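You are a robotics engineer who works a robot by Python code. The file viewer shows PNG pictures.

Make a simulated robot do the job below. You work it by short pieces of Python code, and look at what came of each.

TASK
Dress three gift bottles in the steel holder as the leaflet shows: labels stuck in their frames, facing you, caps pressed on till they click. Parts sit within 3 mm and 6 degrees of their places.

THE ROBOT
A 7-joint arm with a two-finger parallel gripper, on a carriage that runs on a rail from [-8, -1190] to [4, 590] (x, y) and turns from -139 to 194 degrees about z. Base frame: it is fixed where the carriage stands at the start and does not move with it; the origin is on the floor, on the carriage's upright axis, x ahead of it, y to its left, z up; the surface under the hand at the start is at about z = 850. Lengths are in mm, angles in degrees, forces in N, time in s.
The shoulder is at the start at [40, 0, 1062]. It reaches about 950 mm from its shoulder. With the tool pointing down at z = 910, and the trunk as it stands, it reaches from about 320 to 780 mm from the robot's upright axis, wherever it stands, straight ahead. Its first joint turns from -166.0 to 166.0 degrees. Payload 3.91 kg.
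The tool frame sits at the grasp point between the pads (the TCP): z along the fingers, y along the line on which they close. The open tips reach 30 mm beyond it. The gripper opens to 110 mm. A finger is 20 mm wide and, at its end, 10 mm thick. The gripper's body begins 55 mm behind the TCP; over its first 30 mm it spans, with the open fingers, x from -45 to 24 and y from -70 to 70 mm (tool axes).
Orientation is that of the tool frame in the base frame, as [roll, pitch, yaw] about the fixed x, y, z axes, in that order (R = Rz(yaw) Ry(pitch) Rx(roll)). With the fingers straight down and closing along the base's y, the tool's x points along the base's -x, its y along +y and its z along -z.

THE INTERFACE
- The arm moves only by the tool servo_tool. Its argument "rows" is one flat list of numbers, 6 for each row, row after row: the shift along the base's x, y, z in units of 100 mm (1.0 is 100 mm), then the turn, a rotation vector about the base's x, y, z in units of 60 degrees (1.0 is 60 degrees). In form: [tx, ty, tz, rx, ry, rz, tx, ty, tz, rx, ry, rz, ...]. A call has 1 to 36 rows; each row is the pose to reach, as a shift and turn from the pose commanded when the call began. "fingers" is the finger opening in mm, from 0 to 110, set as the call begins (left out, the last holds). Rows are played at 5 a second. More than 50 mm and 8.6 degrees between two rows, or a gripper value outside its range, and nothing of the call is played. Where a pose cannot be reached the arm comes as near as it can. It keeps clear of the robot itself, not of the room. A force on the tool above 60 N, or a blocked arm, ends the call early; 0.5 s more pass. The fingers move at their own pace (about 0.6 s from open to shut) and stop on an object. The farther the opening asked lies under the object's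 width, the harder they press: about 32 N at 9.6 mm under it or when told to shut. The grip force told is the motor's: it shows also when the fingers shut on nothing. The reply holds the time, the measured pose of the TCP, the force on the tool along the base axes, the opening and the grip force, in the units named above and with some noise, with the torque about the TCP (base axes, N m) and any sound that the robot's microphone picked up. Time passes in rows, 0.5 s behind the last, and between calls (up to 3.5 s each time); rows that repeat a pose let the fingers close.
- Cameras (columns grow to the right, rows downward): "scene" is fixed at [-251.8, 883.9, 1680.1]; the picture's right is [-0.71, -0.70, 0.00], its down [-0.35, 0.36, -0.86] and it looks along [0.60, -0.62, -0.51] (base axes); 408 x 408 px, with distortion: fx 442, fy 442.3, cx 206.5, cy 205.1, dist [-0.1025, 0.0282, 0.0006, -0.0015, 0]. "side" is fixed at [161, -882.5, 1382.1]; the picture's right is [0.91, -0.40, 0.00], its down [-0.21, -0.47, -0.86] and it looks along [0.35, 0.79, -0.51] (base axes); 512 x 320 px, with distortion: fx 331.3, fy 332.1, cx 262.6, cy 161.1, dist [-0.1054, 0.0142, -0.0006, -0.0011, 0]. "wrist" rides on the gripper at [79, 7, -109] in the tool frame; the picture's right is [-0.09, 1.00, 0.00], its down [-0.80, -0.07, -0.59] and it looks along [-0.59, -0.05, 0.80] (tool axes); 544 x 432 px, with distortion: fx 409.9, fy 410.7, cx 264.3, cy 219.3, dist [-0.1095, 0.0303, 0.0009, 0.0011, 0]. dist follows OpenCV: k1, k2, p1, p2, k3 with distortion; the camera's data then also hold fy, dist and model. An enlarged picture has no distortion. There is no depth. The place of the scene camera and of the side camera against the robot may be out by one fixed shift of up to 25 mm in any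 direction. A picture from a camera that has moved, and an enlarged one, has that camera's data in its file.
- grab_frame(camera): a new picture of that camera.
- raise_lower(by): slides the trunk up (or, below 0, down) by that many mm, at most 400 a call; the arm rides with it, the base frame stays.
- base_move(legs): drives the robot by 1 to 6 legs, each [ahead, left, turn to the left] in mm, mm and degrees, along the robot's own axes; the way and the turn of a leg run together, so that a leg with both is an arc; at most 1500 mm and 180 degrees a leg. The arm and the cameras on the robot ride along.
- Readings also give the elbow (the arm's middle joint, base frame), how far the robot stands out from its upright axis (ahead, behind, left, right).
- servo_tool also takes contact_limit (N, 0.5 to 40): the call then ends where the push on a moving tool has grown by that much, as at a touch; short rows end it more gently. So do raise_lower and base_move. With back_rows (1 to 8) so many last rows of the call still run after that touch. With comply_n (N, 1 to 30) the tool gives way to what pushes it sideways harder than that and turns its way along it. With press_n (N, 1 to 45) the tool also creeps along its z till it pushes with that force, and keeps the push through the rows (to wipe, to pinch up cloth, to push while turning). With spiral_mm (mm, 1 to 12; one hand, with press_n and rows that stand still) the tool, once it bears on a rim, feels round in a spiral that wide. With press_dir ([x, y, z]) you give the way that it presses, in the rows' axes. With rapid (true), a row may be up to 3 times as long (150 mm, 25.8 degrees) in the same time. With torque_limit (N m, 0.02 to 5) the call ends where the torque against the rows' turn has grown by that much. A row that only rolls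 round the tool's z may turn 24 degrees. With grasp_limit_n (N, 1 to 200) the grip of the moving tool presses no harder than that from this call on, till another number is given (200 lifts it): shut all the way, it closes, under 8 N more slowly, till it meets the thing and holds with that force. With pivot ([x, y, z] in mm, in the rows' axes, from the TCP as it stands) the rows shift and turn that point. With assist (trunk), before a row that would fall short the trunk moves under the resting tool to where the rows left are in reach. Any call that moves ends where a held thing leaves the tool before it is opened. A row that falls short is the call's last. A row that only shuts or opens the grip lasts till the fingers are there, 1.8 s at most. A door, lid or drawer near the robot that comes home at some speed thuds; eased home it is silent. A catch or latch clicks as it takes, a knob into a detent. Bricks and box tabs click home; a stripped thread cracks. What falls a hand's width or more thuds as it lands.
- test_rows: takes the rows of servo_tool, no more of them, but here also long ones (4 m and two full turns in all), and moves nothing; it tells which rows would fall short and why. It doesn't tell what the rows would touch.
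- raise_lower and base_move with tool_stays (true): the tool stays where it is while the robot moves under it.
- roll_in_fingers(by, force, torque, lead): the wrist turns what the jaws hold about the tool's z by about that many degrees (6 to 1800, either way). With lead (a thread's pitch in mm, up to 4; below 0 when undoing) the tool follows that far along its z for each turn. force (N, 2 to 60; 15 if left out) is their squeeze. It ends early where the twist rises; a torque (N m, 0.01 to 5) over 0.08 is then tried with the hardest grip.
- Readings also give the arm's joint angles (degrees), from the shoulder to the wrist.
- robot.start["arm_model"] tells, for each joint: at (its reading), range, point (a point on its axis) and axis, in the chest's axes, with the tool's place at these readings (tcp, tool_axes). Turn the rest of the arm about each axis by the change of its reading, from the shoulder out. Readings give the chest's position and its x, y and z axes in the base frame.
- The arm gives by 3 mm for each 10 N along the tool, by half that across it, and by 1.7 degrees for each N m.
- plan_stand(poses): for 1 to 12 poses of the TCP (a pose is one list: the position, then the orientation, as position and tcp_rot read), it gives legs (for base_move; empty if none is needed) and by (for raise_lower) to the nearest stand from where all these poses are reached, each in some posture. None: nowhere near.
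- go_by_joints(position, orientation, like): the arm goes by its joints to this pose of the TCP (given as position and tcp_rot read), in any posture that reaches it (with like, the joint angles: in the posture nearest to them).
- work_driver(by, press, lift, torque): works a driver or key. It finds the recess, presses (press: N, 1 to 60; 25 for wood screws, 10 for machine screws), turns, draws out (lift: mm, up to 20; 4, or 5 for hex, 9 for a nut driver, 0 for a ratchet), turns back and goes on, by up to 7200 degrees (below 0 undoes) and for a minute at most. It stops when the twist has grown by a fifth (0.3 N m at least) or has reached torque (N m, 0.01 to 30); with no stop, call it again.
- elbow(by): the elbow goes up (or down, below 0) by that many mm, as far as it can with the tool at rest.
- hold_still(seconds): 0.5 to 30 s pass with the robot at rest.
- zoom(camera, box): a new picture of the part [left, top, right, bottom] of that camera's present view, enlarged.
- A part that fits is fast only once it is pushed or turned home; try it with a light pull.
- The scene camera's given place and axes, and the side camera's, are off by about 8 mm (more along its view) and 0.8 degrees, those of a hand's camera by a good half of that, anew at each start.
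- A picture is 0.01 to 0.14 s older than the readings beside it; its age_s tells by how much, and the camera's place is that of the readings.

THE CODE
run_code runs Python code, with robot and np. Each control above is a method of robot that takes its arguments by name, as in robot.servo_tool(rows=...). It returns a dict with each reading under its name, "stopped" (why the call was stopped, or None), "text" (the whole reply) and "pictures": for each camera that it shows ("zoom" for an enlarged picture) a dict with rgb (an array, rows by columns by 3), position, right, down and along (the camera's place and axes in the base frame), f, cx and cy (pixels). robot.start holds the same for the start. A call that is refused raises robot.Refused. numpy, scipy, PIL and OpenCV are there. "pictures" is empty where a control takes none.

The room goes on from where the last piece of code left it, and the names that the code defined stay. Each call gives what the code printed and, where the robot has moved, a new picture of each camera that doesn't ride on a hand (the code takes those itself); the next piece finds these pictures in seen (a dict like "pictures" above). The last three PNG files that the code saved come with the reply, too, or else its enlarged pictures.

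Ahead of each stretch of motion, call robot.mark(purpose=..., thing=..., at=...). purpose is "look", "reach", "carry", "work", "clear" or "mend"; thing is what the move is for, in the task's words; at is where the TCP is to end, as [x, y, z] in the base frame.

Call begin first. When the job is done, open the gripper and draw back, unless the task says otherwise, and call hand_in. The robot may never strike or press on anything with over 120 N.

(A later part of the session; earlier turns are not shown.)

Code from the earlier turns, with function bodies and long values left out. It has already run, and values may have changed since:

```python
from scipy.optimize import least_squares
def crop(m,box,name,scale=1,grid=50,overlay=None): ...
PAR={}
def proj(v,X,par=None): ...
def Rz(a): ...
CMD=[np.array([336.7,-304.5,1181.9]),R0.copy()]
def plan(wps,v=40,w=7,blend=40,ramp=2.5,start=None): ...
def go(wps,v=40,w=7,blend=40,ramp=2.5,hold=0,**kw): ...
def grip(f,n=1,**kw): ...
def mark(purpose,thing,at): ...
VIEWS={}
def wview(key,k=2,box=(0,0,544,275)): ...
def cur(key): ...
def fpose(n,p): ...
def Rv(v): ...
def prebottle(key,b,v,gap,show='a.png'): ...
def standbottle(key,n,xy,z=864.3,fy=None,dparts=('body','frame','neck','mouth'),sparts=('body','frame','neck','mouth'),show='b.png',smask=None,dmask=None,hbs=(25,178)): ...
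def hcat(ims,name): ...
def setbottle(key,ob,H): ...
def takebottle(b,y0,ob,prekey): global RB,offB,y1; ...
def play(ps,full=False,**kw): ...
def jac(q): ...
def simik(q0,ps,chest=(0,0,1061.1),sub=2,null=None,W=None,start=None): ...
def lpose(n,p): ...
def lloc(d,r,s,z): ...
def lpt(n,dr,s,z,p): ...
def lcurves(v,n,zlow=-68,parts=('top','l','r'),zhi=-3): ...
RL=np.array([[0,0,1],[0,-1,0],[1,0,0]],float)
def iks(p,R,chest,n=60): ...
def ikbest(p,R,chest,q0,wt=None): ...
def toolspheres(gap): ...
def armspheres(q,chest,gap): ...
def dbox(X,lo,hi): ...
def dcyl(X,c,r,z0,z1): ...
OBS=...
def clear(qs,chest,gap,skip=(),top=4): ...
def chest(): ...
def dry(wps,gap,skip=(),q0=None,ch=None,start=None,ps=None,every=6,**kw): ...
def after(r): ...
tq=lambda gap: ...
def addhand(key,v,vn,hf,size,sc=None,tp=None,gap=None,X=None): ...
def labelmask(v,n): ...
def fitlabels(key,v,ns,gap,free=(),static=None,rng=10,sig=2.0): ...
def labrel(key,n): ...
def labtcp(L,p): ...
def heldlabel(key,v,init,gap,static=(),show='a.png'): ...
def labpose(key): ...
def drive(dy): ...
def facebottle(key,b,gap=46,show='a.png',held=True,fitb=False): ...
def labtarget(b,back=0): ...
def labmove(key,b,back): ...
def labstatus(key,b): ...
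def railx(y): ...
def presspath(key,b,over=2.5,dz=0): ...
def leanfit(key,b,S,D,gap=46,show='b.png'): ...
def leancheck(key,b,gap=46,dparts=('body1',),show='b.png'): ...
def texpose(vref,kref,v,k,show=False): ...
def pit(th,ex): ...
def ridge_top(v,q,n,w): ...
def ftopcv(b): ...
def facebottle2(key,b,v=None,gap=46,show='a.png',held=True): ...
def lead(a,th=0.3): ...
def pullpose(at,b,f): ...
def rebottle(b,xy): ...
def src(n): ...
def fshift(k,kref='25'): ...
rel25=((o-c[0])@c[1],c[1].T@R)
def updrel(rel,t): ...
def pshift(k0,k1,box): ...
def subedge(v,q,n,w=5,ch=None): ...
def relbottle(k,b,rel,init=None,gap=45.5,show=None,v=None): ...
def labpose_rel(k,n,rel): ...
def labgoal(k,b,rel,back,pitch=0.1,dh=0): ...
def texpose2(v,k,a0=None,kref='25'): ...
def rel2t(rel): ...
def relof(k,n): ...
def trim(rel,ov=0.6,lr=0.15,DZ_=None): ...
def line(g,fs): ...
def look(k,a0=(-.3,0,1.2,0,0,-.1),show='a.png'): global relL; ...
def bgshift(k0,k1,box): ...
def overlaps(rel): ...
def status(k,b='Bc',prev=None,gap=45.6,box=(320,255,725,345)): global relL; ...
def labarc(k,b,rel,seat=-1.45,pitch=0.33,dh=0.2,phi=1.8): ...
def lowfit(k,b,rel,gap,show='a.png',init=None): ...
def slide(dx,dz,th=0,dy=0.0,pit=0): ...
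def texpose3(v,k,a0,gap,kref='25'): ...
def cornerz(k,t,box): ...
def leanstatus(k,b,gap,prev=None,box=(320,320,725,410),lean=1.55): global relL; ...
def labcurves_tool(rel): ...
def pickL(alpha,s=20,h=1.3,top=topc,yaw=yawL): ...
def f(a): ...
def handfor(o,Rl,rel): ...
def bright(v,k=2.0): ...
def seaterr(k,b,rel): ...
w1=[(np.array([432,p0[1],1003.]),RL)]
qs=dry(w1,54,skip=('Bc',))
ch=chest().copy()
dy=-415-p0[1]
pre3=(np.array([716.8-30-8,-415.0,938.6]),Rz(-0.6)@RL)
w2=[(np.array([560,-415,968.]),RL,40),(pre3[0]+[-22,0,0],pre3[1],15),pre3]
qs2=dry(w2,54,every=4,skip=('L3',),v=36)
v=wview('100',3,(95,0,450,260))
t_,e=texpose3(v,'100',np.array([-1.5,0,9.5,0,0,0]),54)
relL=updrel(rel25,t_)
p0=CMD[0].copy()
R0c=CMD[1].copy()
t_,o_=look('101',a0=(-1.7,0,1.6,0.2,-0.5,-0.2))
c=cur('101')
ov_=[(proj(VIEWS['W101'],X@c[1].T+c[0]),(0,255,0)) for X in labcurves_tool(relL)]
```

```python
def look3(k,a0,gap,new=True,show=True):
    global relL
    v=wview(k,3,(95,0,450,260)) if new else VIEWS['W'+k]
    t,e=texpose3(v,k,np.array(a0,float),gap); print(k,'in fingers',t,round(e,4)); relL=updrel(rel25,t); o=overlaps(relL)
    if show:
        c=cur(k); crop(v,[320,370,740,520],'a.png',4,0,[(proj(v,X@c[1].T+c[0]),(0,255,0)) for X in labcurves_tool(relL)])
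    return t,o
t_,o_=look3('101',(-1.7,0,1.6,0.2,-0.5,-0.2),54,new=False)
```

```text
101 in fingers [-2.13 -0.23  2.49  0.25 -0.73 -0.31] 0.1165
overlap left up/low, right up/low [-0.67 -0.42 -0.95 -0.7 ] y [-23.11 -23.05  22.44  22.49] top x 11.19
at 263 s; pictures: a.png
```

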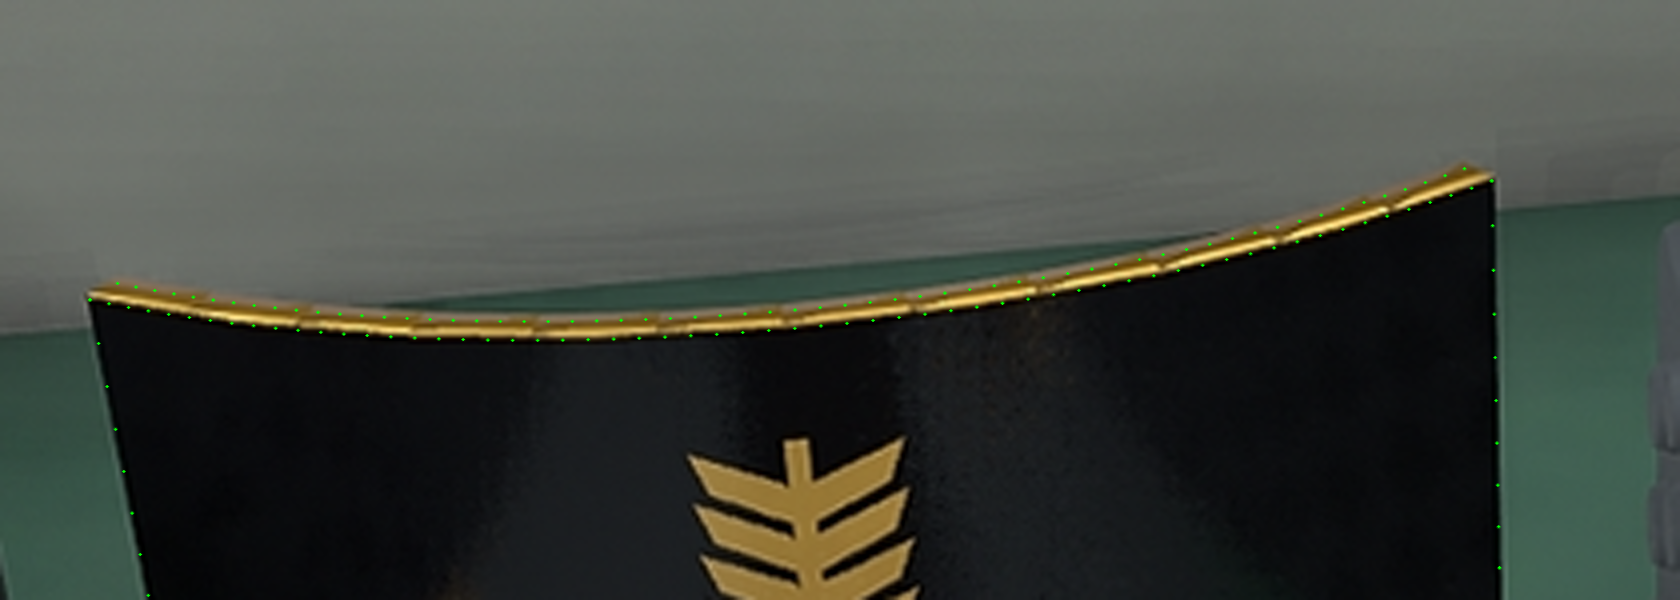

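```python
p0=CMD[0].copy(); R0c=CMD[1].copy()
r=play([(p0+[0.9,0,0],R0c)])
t_,o_=look3('102',(-2.1,-0.2,1.5,0.2,-0.6,-0.3),54)
```

```text
t 263.1 pos [ 688.9 -415.5  939.3] err [ 0.75 -0.6   0.7 ] [ 0.07 -0.19 -0.1 ] F [0.2, -0.1, 0.3] M [0.01, 0.0, 0.01] gap 54.1 grip 0.0 q [-57, 64, -30, 89, -126, 51, -6] stop None
   extra {"joints allow a turn about the tool's z of": [220.0, -260.0]}
102 in fingers [-2.1  -0.52  0.81  0.26 -0.72 -0.32] 0.1118
overlap left up/low, right up/low [1.02 1.27 0.73 0.98] y [-23.4  -23.34  22.14  22.2 ] top x 11.22
at 263 s; pictures: scene, side, a.png
```

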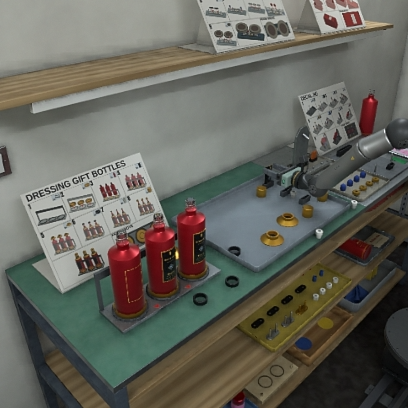

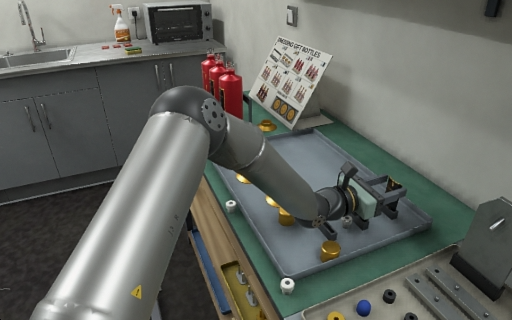

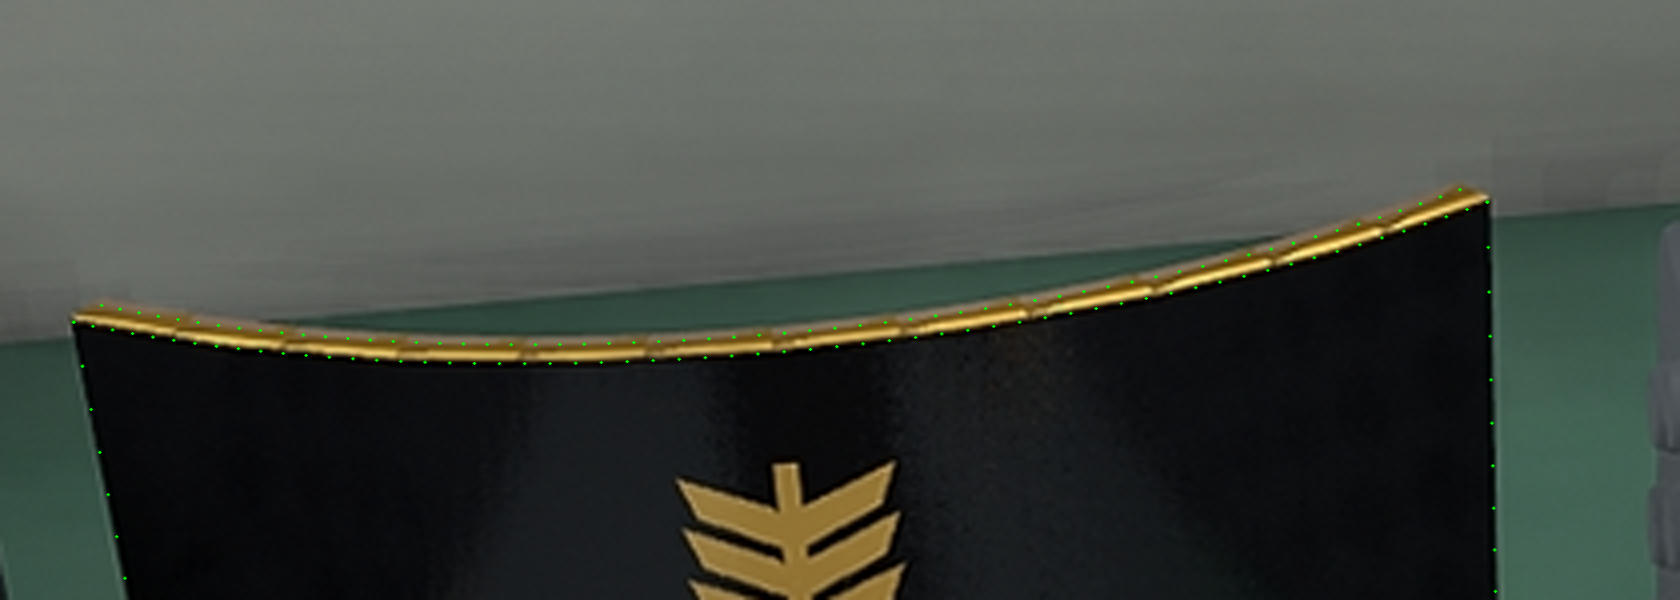

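```python
r=grip(42,2,grasp_limit_n=5)
t_,o_=look3('103',(-2.1,0,0.9,0.1,-0.5,-0.1),46)
```

```text
t 264.3 pos [ 688.8 -415.6  939.4] err [ 0.65 -0.7   0.8 ] [ 0.05 -0.19 -0.1 ] F [-0.2, -0.2, 0.3] M [0.01, -0.01, 0.0] gap 45.7 grip 3.8 q [-57, 64, -30, 89, -126, 51, -6] stop None
   extra {'mean force': [-0.03, -0.04, -0.12], "joints allow a turn about the tool's z of": [220.0, -260.0]}
103 in fingers [-2.07 -0.02  0.88  0.31 -0.73  0.05] 0.1066
overlap left up/low, right up/low [0.96 1.22 0.64 0.89] y [-22.82 -22.89  22.72  22.65] top x 11.25
at 264 s; pictures: scene, side, a.png
```

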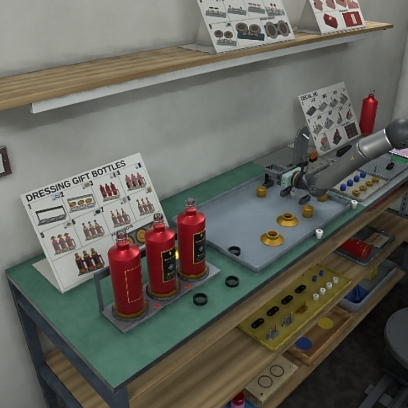

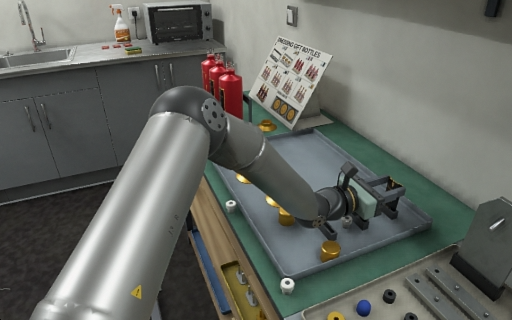

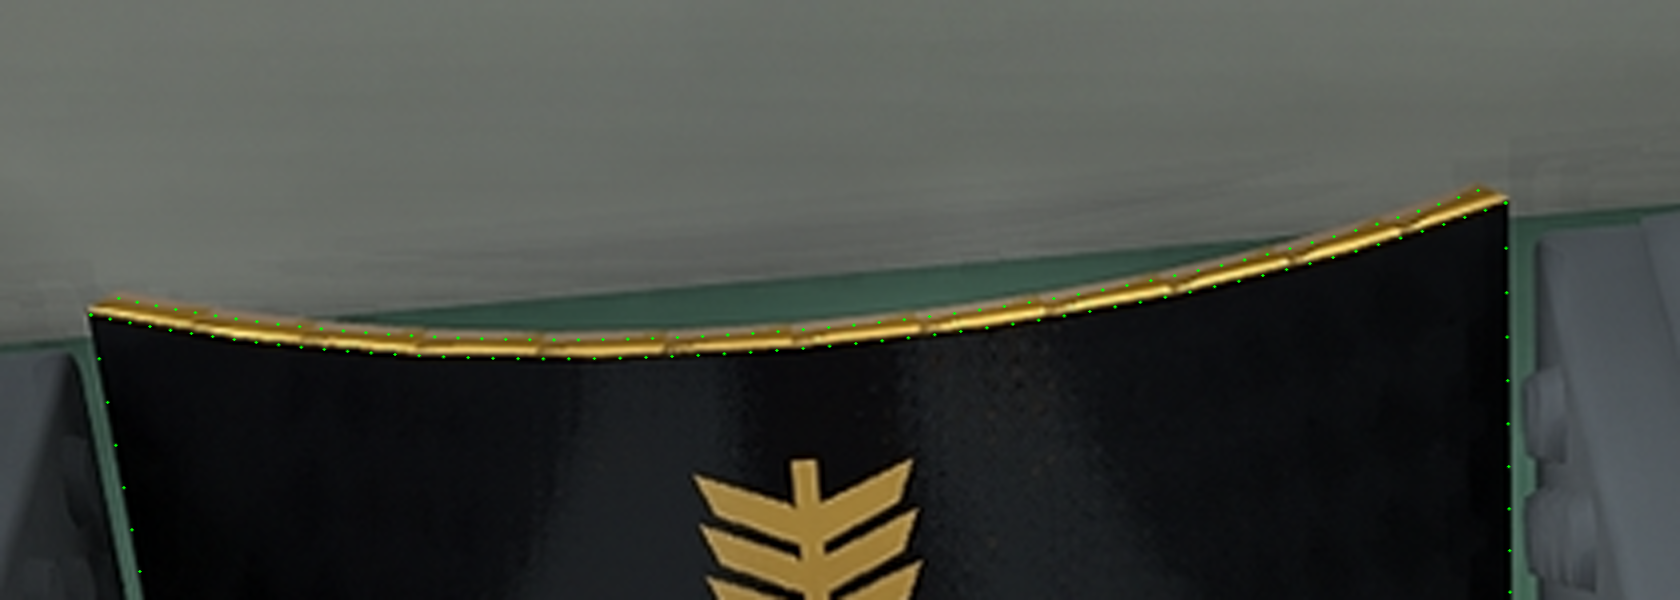

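```python
OBS.pop('L3')
p0=CMD[0].copy(); R0c=CMD[1].copy()
mark('carry','label',[461,419.6,1007])
ps=[(p0+[0,0,z],R0c) for z in (3,9,17,27)]
ps+=plan([(p0+[-6,0,58],R0c,25),(np.array([422,p0[1]-8,1006.5]),RL)],v=36,ramp=2.5,start=ps[-1])
r=play(ps)
if not r['stopped'] and r['finger_gap']>44:
    r=drive(419.6-CMD[0][1]-4)
    t_,o_=look3('104',t_,46,show=False)
    n=relbottle('104','Ba',relL,gap=45.8,show='b.png'); print(PAR['x_'+n],PAR['x_Ba'],PAR['fBa'])
```

```text
t 267.8 pos [ 422.2 -422.2 1008.2] err [0.2 0.7 1.7] [ 0.   0.1 -0.3] F [0.4, -0.1, -1.2] M [-0.01, 0.01, -0.02] gap 45.7 grip 3.8 q [-83, 39, -25, 129, -113, 70, -7] stop None
   extra {"joints allow a turn about the tool's z of": [190.0, -170.0]}
t 272.4 pos [ 427.2  433.  1008.5] err [ 0.05 -0.14  0.69] [-0.02 -0.06  0.03] F [0.2, 0.1, -1.4] M [-0.03, 0.04, 0.0] gap 45.7 grip 3.5 q [-83, 39, -25, 129, -113, 70, -7] stop None
   base [5.1, 98.9, 0.7] chest [0.6, 97.2, 1061.6]
104 in fingers [-2.05 -0.01  0.67  0.45 -0.44 -0.17] 0.0094
overlap left up/low, right up/low [1.29 1.44 0.85 1.  ] y [-22.86 -22.85  22.68  22.69] top x 11.27
104 tips up/low [25.72 33.51 25.7  33.51] label top [25.26 32.27 33.25] bottom [25.94 32.97 33.88] top h 153.63 rel rot [0.03 0.41 0.33]
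[521.7  420.81 865.47  -0.03   0.07] [523.12 419.57 864.98  -0.     0.02] [179.4]
at 272 s; pictures: scene, side, b.png
```

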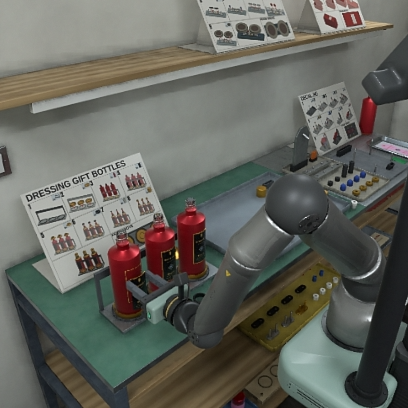

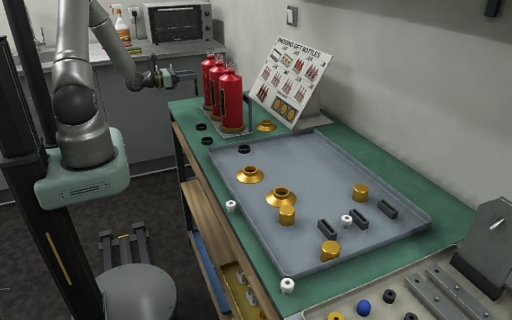

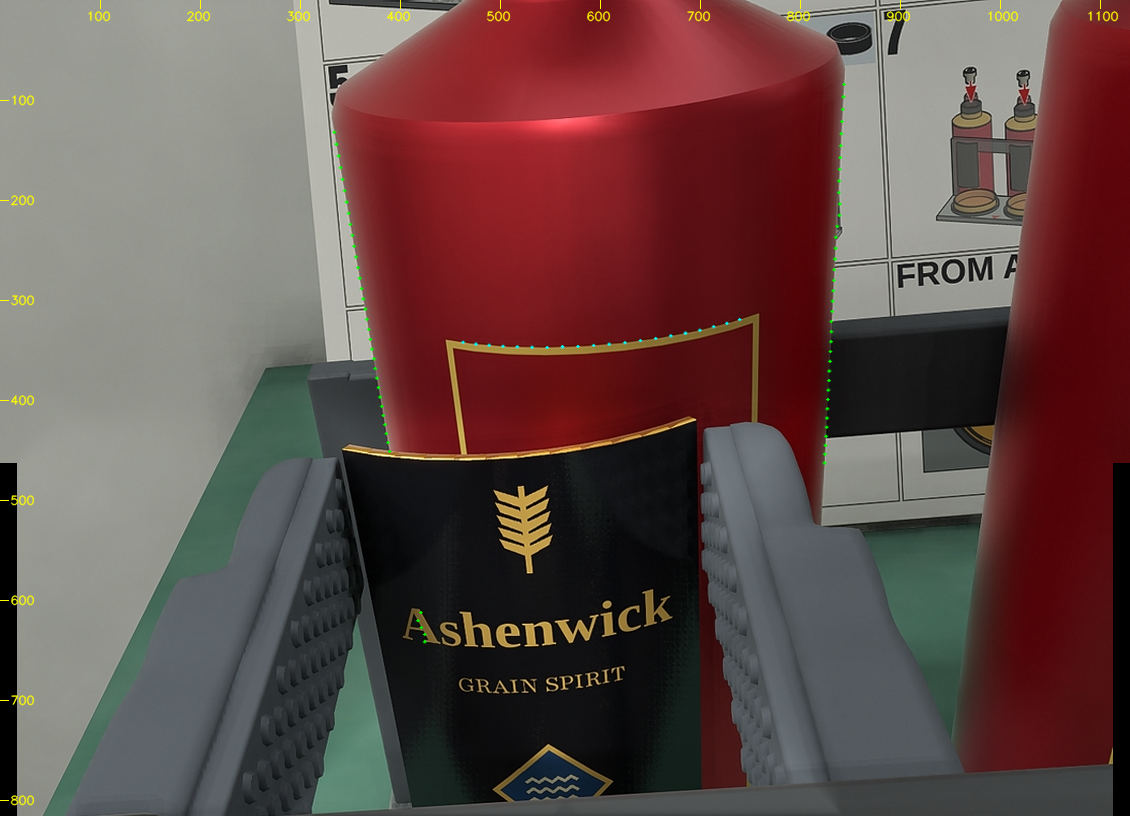

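```python
g=labgoal('104','Ba',relL,back=2.0,pitch=0.3,dh=0.0); g=(g[0]+[0,0.2,0],g[1])
ps=plan([(g[0]+[-15,0,0],g[1],8),g],v=13,ramp=1.5)
print([np.round(a[0],1).tolist() for a in ps])
r=play(ps)
def status3(k,b,gap=45.8):
    t,o=look3(k,rel2t(relL),gap,show=False); relbottle(k,b,relL,gap=gap,show='b.png'); return seaterr(k,b,relL)
status3('105','Ba')
```

```text
[[429.5, 431.3, 1007.6], [436.5, 425.9, 1007.1], [444.6, 422.5, 1006.7], [453.5, 422.0, 1006.6], [456.4, 422.0, 1006.6]]
t 273.6 pos [ 458.7  421.8 1006.3] err [ 2.27 -0.19 -0.35] [0.04 0.15 0.06] F [-0.4, -0.2, -0.7] M [0.0, 0.03, 0.04] gap 45.7 grip 3.7 q [-80, 40, -27, 128, -116, 68, -6] stop None
   extra {"joints allow a turn about the tool's z of": [190.0, -170.0]}
105 in fingers [-2.06 -0.    0.69  0.45 -0.45 -0.17] 0.01
overlap left up/low, right up/low [1.27 1.43 0.83 0.98] y [-22.86 -22.85  22.68  22.69] top x 11.26
105 tips up/low [1.77 2.1  1.71 2.06] label top [0.96 1.62 1.76] bottom [1.36 2.1  2.17] top h 152.33 rel rot [ 0.01  0.28 -0.54]
label - seat [-3.07  0.74 -0.21] [0.01 0.28 0.06] bottle [521.92 420.35 865.14   0.02   0.25]
at 274 s; pictures: scene, side, b.png
```

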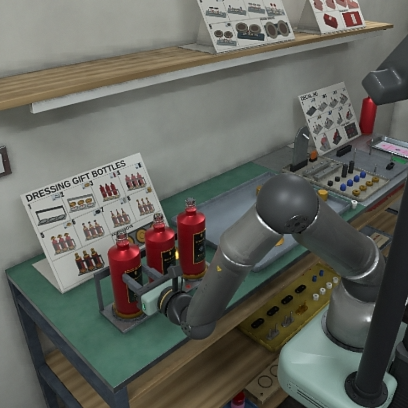

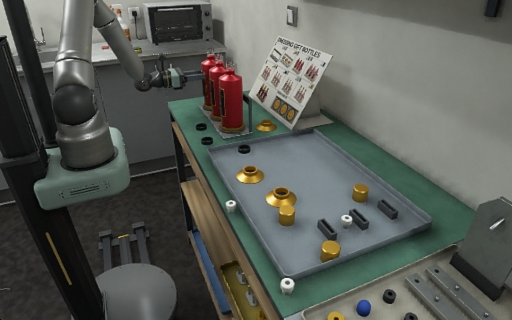

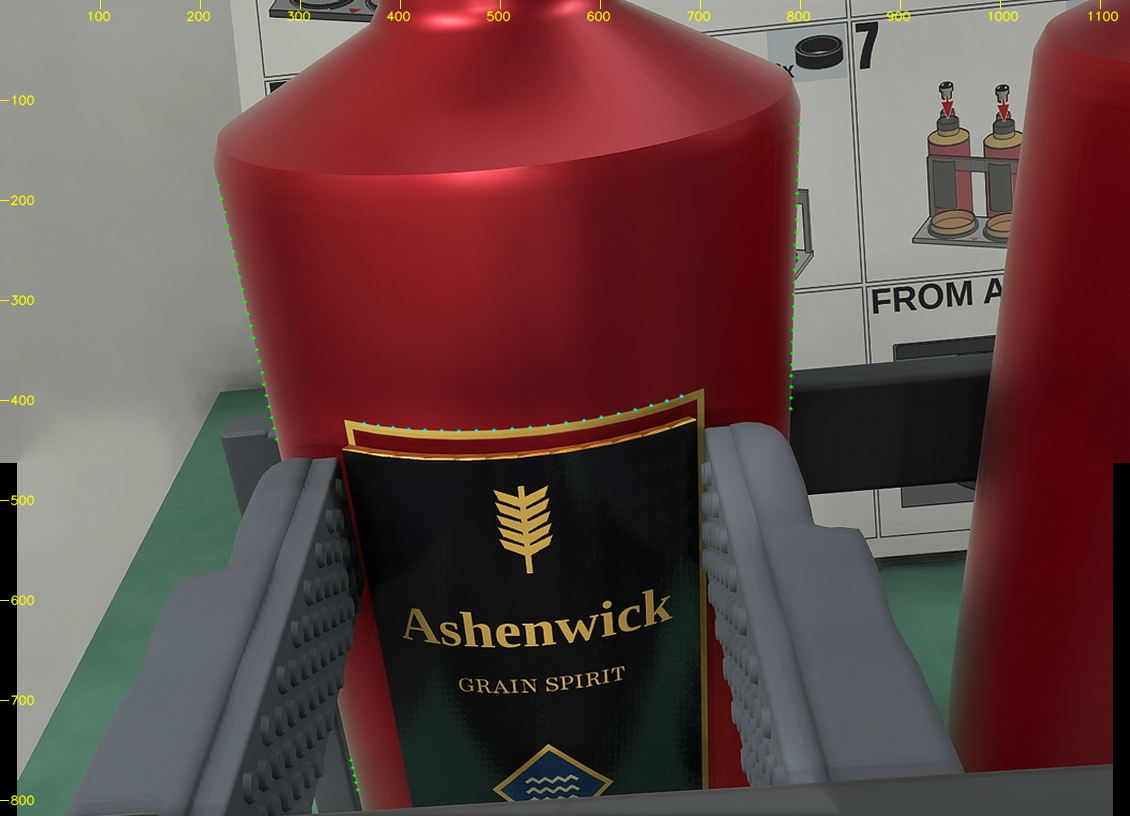

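```python
p0=CMD[0].copy(); R0c=CMD[1].copy()
mark('work','label',p0+[3.5,0,0])
r=play([(p0+[d_,-0.04*d_,0],R0c) for d_ in (1.6,2.8,3.5,3.5,3.5)],grasp_limit_n=2)
status3('106','Ba')
```

```text
t 274.7 pos [ 459.6  420.6 1006.8] err [-0.33 -1.25  0.15] [-0.03  0.14  0.16] F [0.1, -0.7, 0.7] M [0.02, -0.02, 0.0] gap 45.7 grip 3.8 q [-80, 40, -27, 128, -116, 68, -6] stop None
   extra {'mean force': [-0.03, 0.14, -0.08], "joints allow a turn about the tool's z of": [190.0, -170.0]}
106 in fingers [-2.06 -0.01  0.69  0.45 -0.45 -0.17] 0.01
overlap left up/low, right up/low [1.27 1.43 0.83 0.98] y [-22.86 -22.85  22.68  22.69] top x 11.26
106 tips up/low [-0.25 -0.34 -0.31 -0.39] label top [-1.08 -1.07 -0.7 ] bottom [-0.7  -0.63 -0.36] top h 152.22 rel rot [-0.01  0.26 -0.5 ]
label - seat [-0.39  0.28 -0.32] [-0.01  0.26  0.1 ] bottle [521.72 420.19 865.62  -0.02   0.25]
at 275 s; pictures: scene, side, b.png
```

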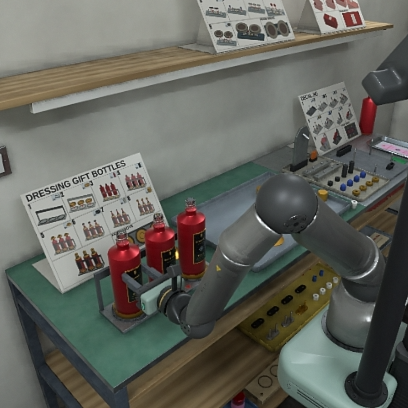

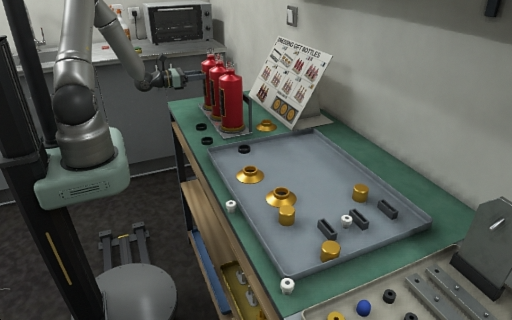

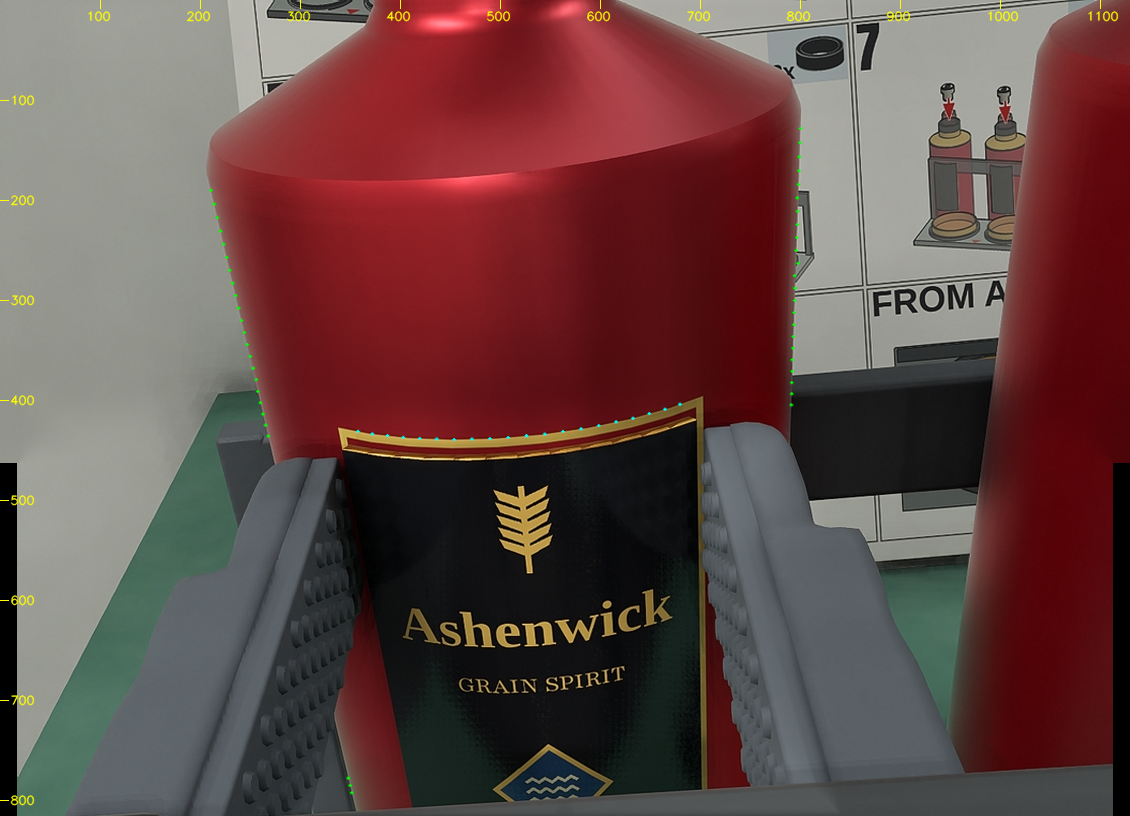

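```python
p0=CMD[0].copy(); R0c=CMD[1].copy()
r=play([(p0+[d_,0,0],R0c) for d_ in (0.8,0.8,0.8)])
status3('107','Ba')
```

```text
t 275.4 pos [ 460.2  421.  1007. ] err [-0.53 -0.85  0.35] [ 0.04 -0.04 -0.04] F [-0.9, -0.2, -0.4] M [0.0, 0.01, -0.03] gap 46.2 grip 3.5 q [-80, 40, -27, 127, -116, 68, -6] stop None
   extra {'mean force': [-1.49, -0.45, 0.09], "joints allow a turn about the tool's z of": [190.0, -170.0]}
107 in fingers [-2.06 -0.    0.68  0.46 -0.52 -0.17] 0.0095
overlap left up/low, right up/low [1.27 1.45 0.83 1.  ] y [-22.86 -22.85  22.69  22.69] top x 11.26
107 tips up/low [-0.61 -0.51 -0.69 -0.61] label top [-1.44 -1.4  -0.88] bottom [-1.11 -1.07 -0.67] top h 152.13 rel rot [-0.06  0.19 -0.64]
label - seat [-0.06  0.51 -0.41] [-0.06  0.19 -0.03] bottle [522.04 420.33 865.57   0.07   0.27]
at 275 s; pictures: scene, side, b.png
```

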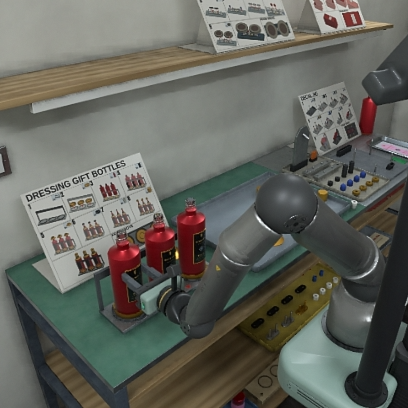

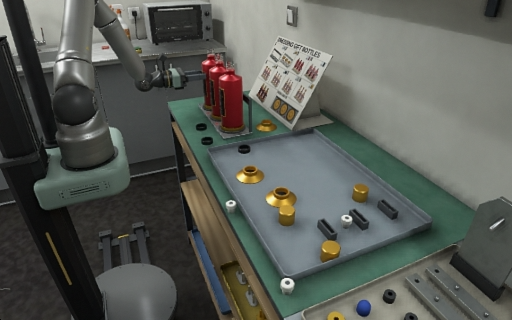

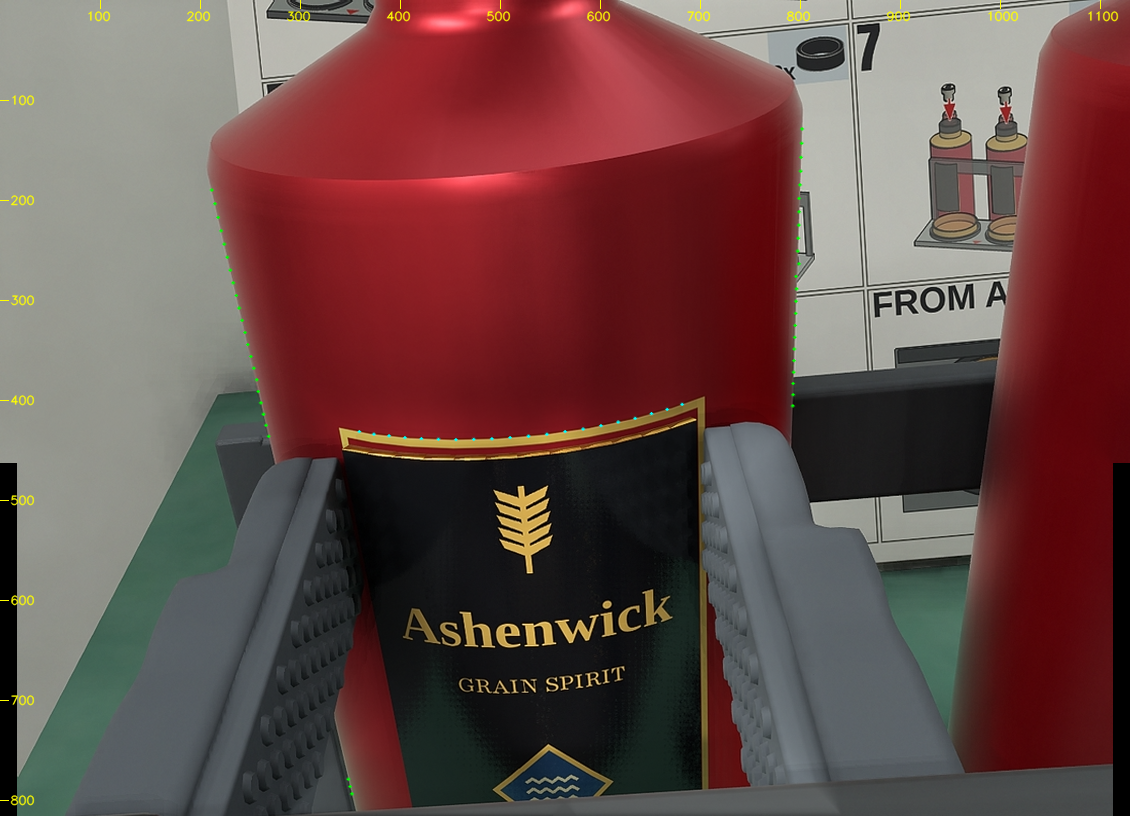

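```python
mark('clear','label',CMD[0]+[-40,0,0])
r=grip(54,2)
v=wview('108',3,(95,0,450,260)); crop(v,[0,0,3000,3000],'a.png',1,100)
t2,e2=texpose3(v,'108',rel2t(relL),54); r108=updrel(rel25,t2); n=relbottle('108','Ba',r108,gap=54); seaterr('108','Ba',r108)
```

```text
t 276.2 pos [ 460.3  421.  1007. ] err [-0.43 -0.85  0.35] [ 0.    0.15 -0.04] F [0.1, 0.0, 0.6] M [0.0, 0.0, -0.02] gap 53.8 grip 0.1 q [-80, 40, -27, 128, -116, 68, -6] stop None
   extra {'mean force': [-0.34, -0.07, -0.02], "joints allow a turn about the tool's z of": [190.0, -170.0]}
108 tips up/low [1.8  1.62 1.76 1.59] label top [13.48 12.94 14.11] bottom [ -5.3  -14.37  -1.35] top h 116.85 rel rot [  2.85 -54.39  -0.3 ]
label - seat [-16.79  -0.39 -31.18] [  2.57 -54.4    0.23] bottle [521.95 420.38 865.39   0.01   0.21]
at 276 s; pictures: scene, side, a.png
```

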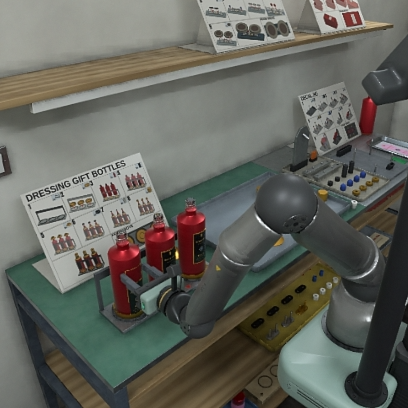

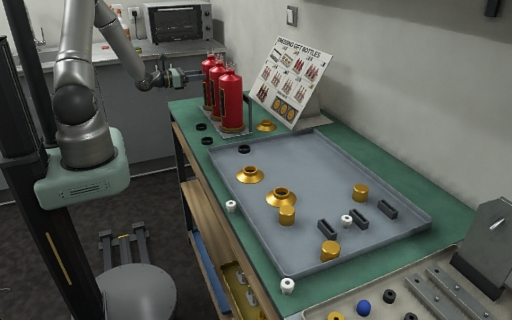

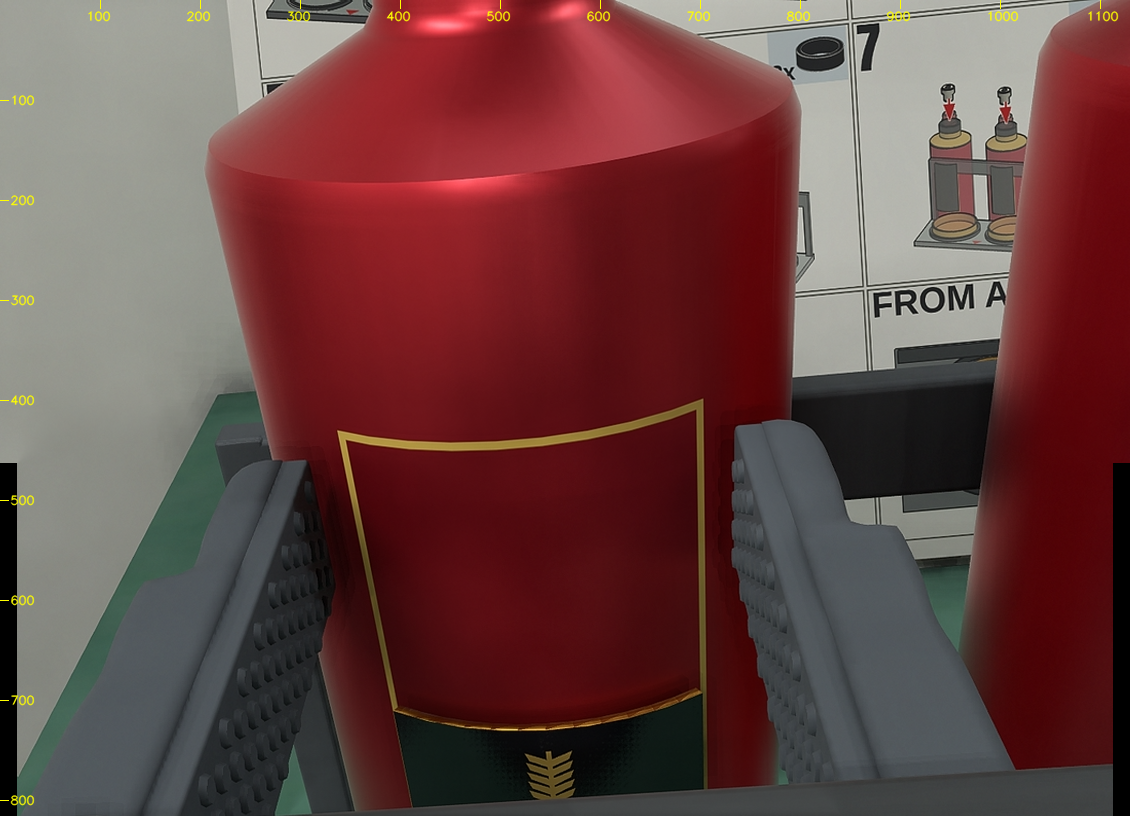

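```python
v=VIEWS['W108']; c=cur('108')
# label top edge from this view
n='Bq108'; o,R=fpose(n,PAR); d=PAR['dL']
def f(a):
    Rl=R@Rz(a[0]); s=np.array([1.,0,-1]); X=(lloc(d,d[0],s,0*s)+[-d[0]*np.cos(np.arcsin(d[1]/d[0]))-a[2]+1.45,0,a[1]])@Rl.T+o
    return (proj(v,X)-np.array([(392.5,711),(545,732.5),(704,691.5)]))[[0,0,1,2,2],[0,1,1,0,1]]
s=least_squares(f,[0,110,0]); print(s.x,s.fun,o)
crop(v,[370,660,730,816],'a.png',4.5,20)
```

```text
[ -0.66 111.41   2.19] [-0.47  2.44 -1.61 -0.82 -0.66] [521.95 420.38 865.39]
at 276 s; pictures: a.png
```

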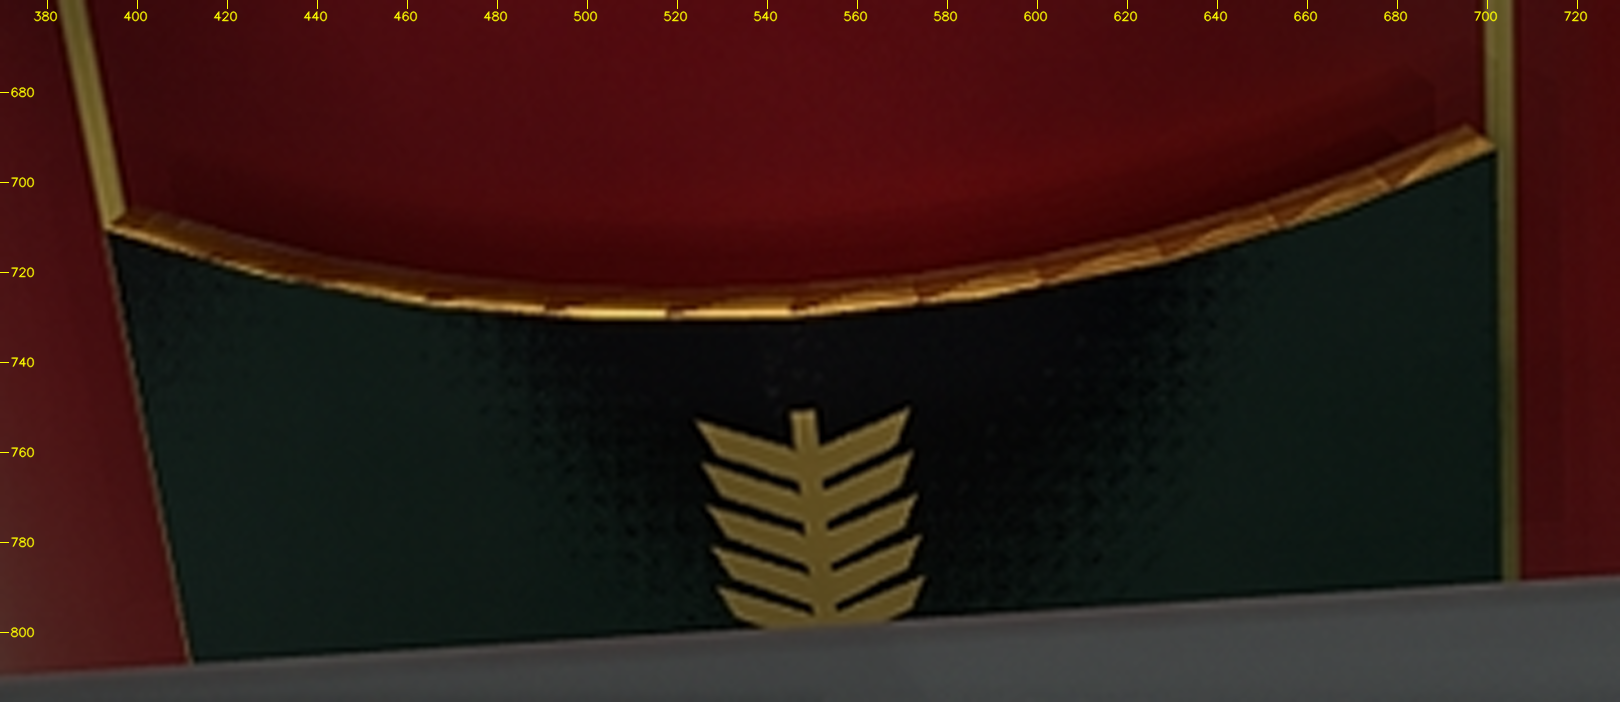

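```python
p0=CMD[0].copy(); R0c=CMD[1].copy()
g=(p0+[-3.0,-0.3,-44.5],R0c); mark('mend','label',g[0])
r=go([(p0+[-3.0,-0.3,-14],R0c,8),g],v=14,ramp=1.5)
t_,o_=look3('109',(0.5,0,1.6,0.3,0,0),54)
```

```text
t 278.3 pos [458.1 420.3 962. ] err [ 0.37 -1.25 -0.15] [ 0.01  0.05 -0.14] F [0.0, -0.7, -0.5] M [-0.02, 0.02, -0.03] gap 53.8 grip 0.0 q [-78, 47, -25, 126, -116, 70, 0] stop None
   extra {"joints allow a turn about the tool's z of": [180.0, -180.0]}
109 in fingers [ 1.3  -0.33  2.24 -0.91 -0.42 -0.21] 0.0131
overlap left up/low, right up/low [-0.79 -0.64 -0.15 -0.  ] y [-23.19 -23.17  22.35  22.37] top x 14.62
at 278 s; pictures: scene, side, a.png
```

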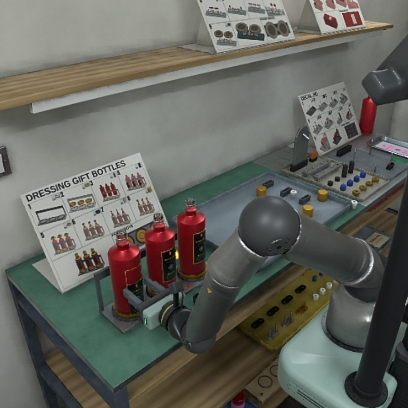

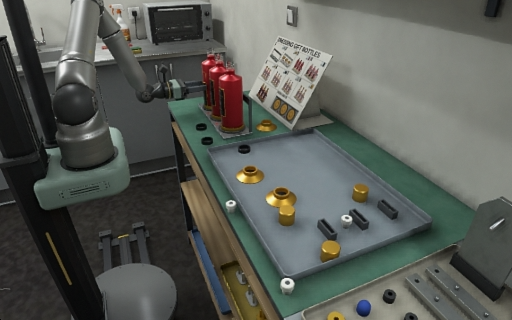

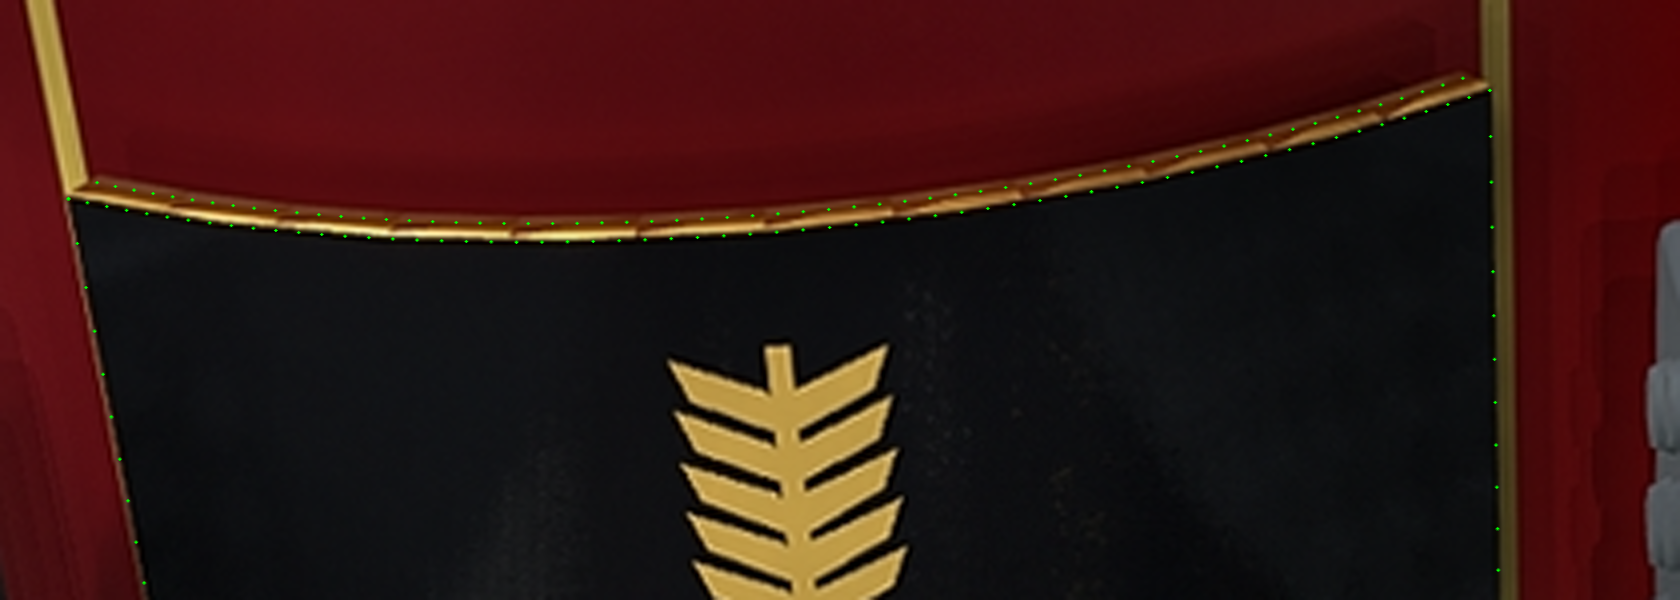

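```python
n=lowfit('109','Ba',relL,54,show='b.png',init=PAR['x_Bq108'])
for k,cm in [('105',456.43),('106',459.93),('107',460.73),('108',460.73),('109',457.73)]:
    c=cur(k); o,R=fpose('Bq'+k,PAR); tip=c[0]+30*c[1][:,2]; q=(tip-o)@R; print(k,'tip to axis',q,'cmd-implied',cm-q[0], 'cur-cmd',c[0][0]-cm)
```

```text
109 bottle [522.27 420.46 865.61   0.05   0.03] frame [179.5] label top vs place [  0.58   0.28 -41.68] bottom [ -0.15   0.17 -41.68] rot [-0.07  0.43 -1.55]
   tips radius (right,left up; right,left low) [44.14 43.42 44.15 43.43] tip centre vs place [  0.07  -0.14 -56.31]
105 tip to axis [-35.09   0.99 141.05] cmd-implied 491.5168336429624 cur-cmd 1.0200410355672602
106 tip to axis [-32.4    0.52 140.94] cmd-implied 492.3275678606467 cur-cmd 0.001403002431004552
107 tip to axis [-32.04   0.74 140.86] cmd-implied 492.7748105221925 cur-cmd -0.05738846278239862
108 tip to axis [-31.76   0.53 141.02] cmd-implied 492.49392841299306 cur-cmd -0.020696370020289123
109 tip to axis [-34.47   0.16  96.21] cmd-implied 492.19801462220073 cur-cmd 0.13132154793186146
at 278 s; pictures: b.png
```

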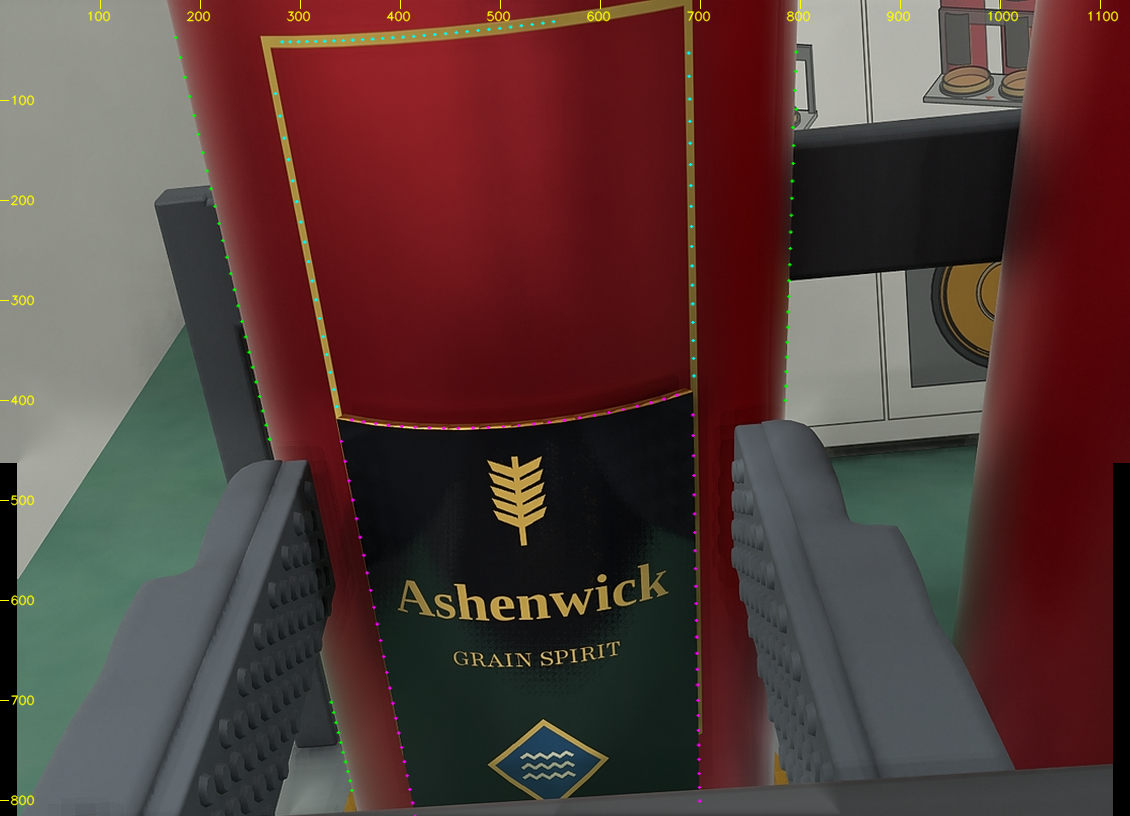

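```python
g=trim(relL,ov=0.15,lr=0.0)
g=(g[0],g[1])
r=play(line(g,(1,)))
t_,o_=look3('110',(1.3,0,1.6,0,0,0),54)
```

```text
trim (tool axes) [ 0.   -0.33  0.55] [-0.8  -0.41 -0.11]
overlap left up/low, right up/low [0.16 0.16 0.16 0.16] y [-22.84 -22.86  22.7   22.69] top x 14.62
t 278.8 pos [459.1 421.6 962.6] err [ 0.8  -0.69  0.24] [-0.23 -0.   -0.14] F [-0.1, -0.5, 0.3] M [0.02, 0.0, -0.01] gap 53.8 grip 0.0 q [-78, 47, -24, 126, -114, 70, -2] stop None
   extra {"joints allow a turn about the tool's z of": [180.0, -180.0]}
110 in fingers [ 1.21  0.22  1.51  0.13 -0.08  0.17] 0.0134
overlap left up/low, right up/low [0.4  0.43 0.22 0.25] y [-22.58 -22.69  22.96  22.85] top x 14.53
at 279 s; pictures: scene, side, a.png
```

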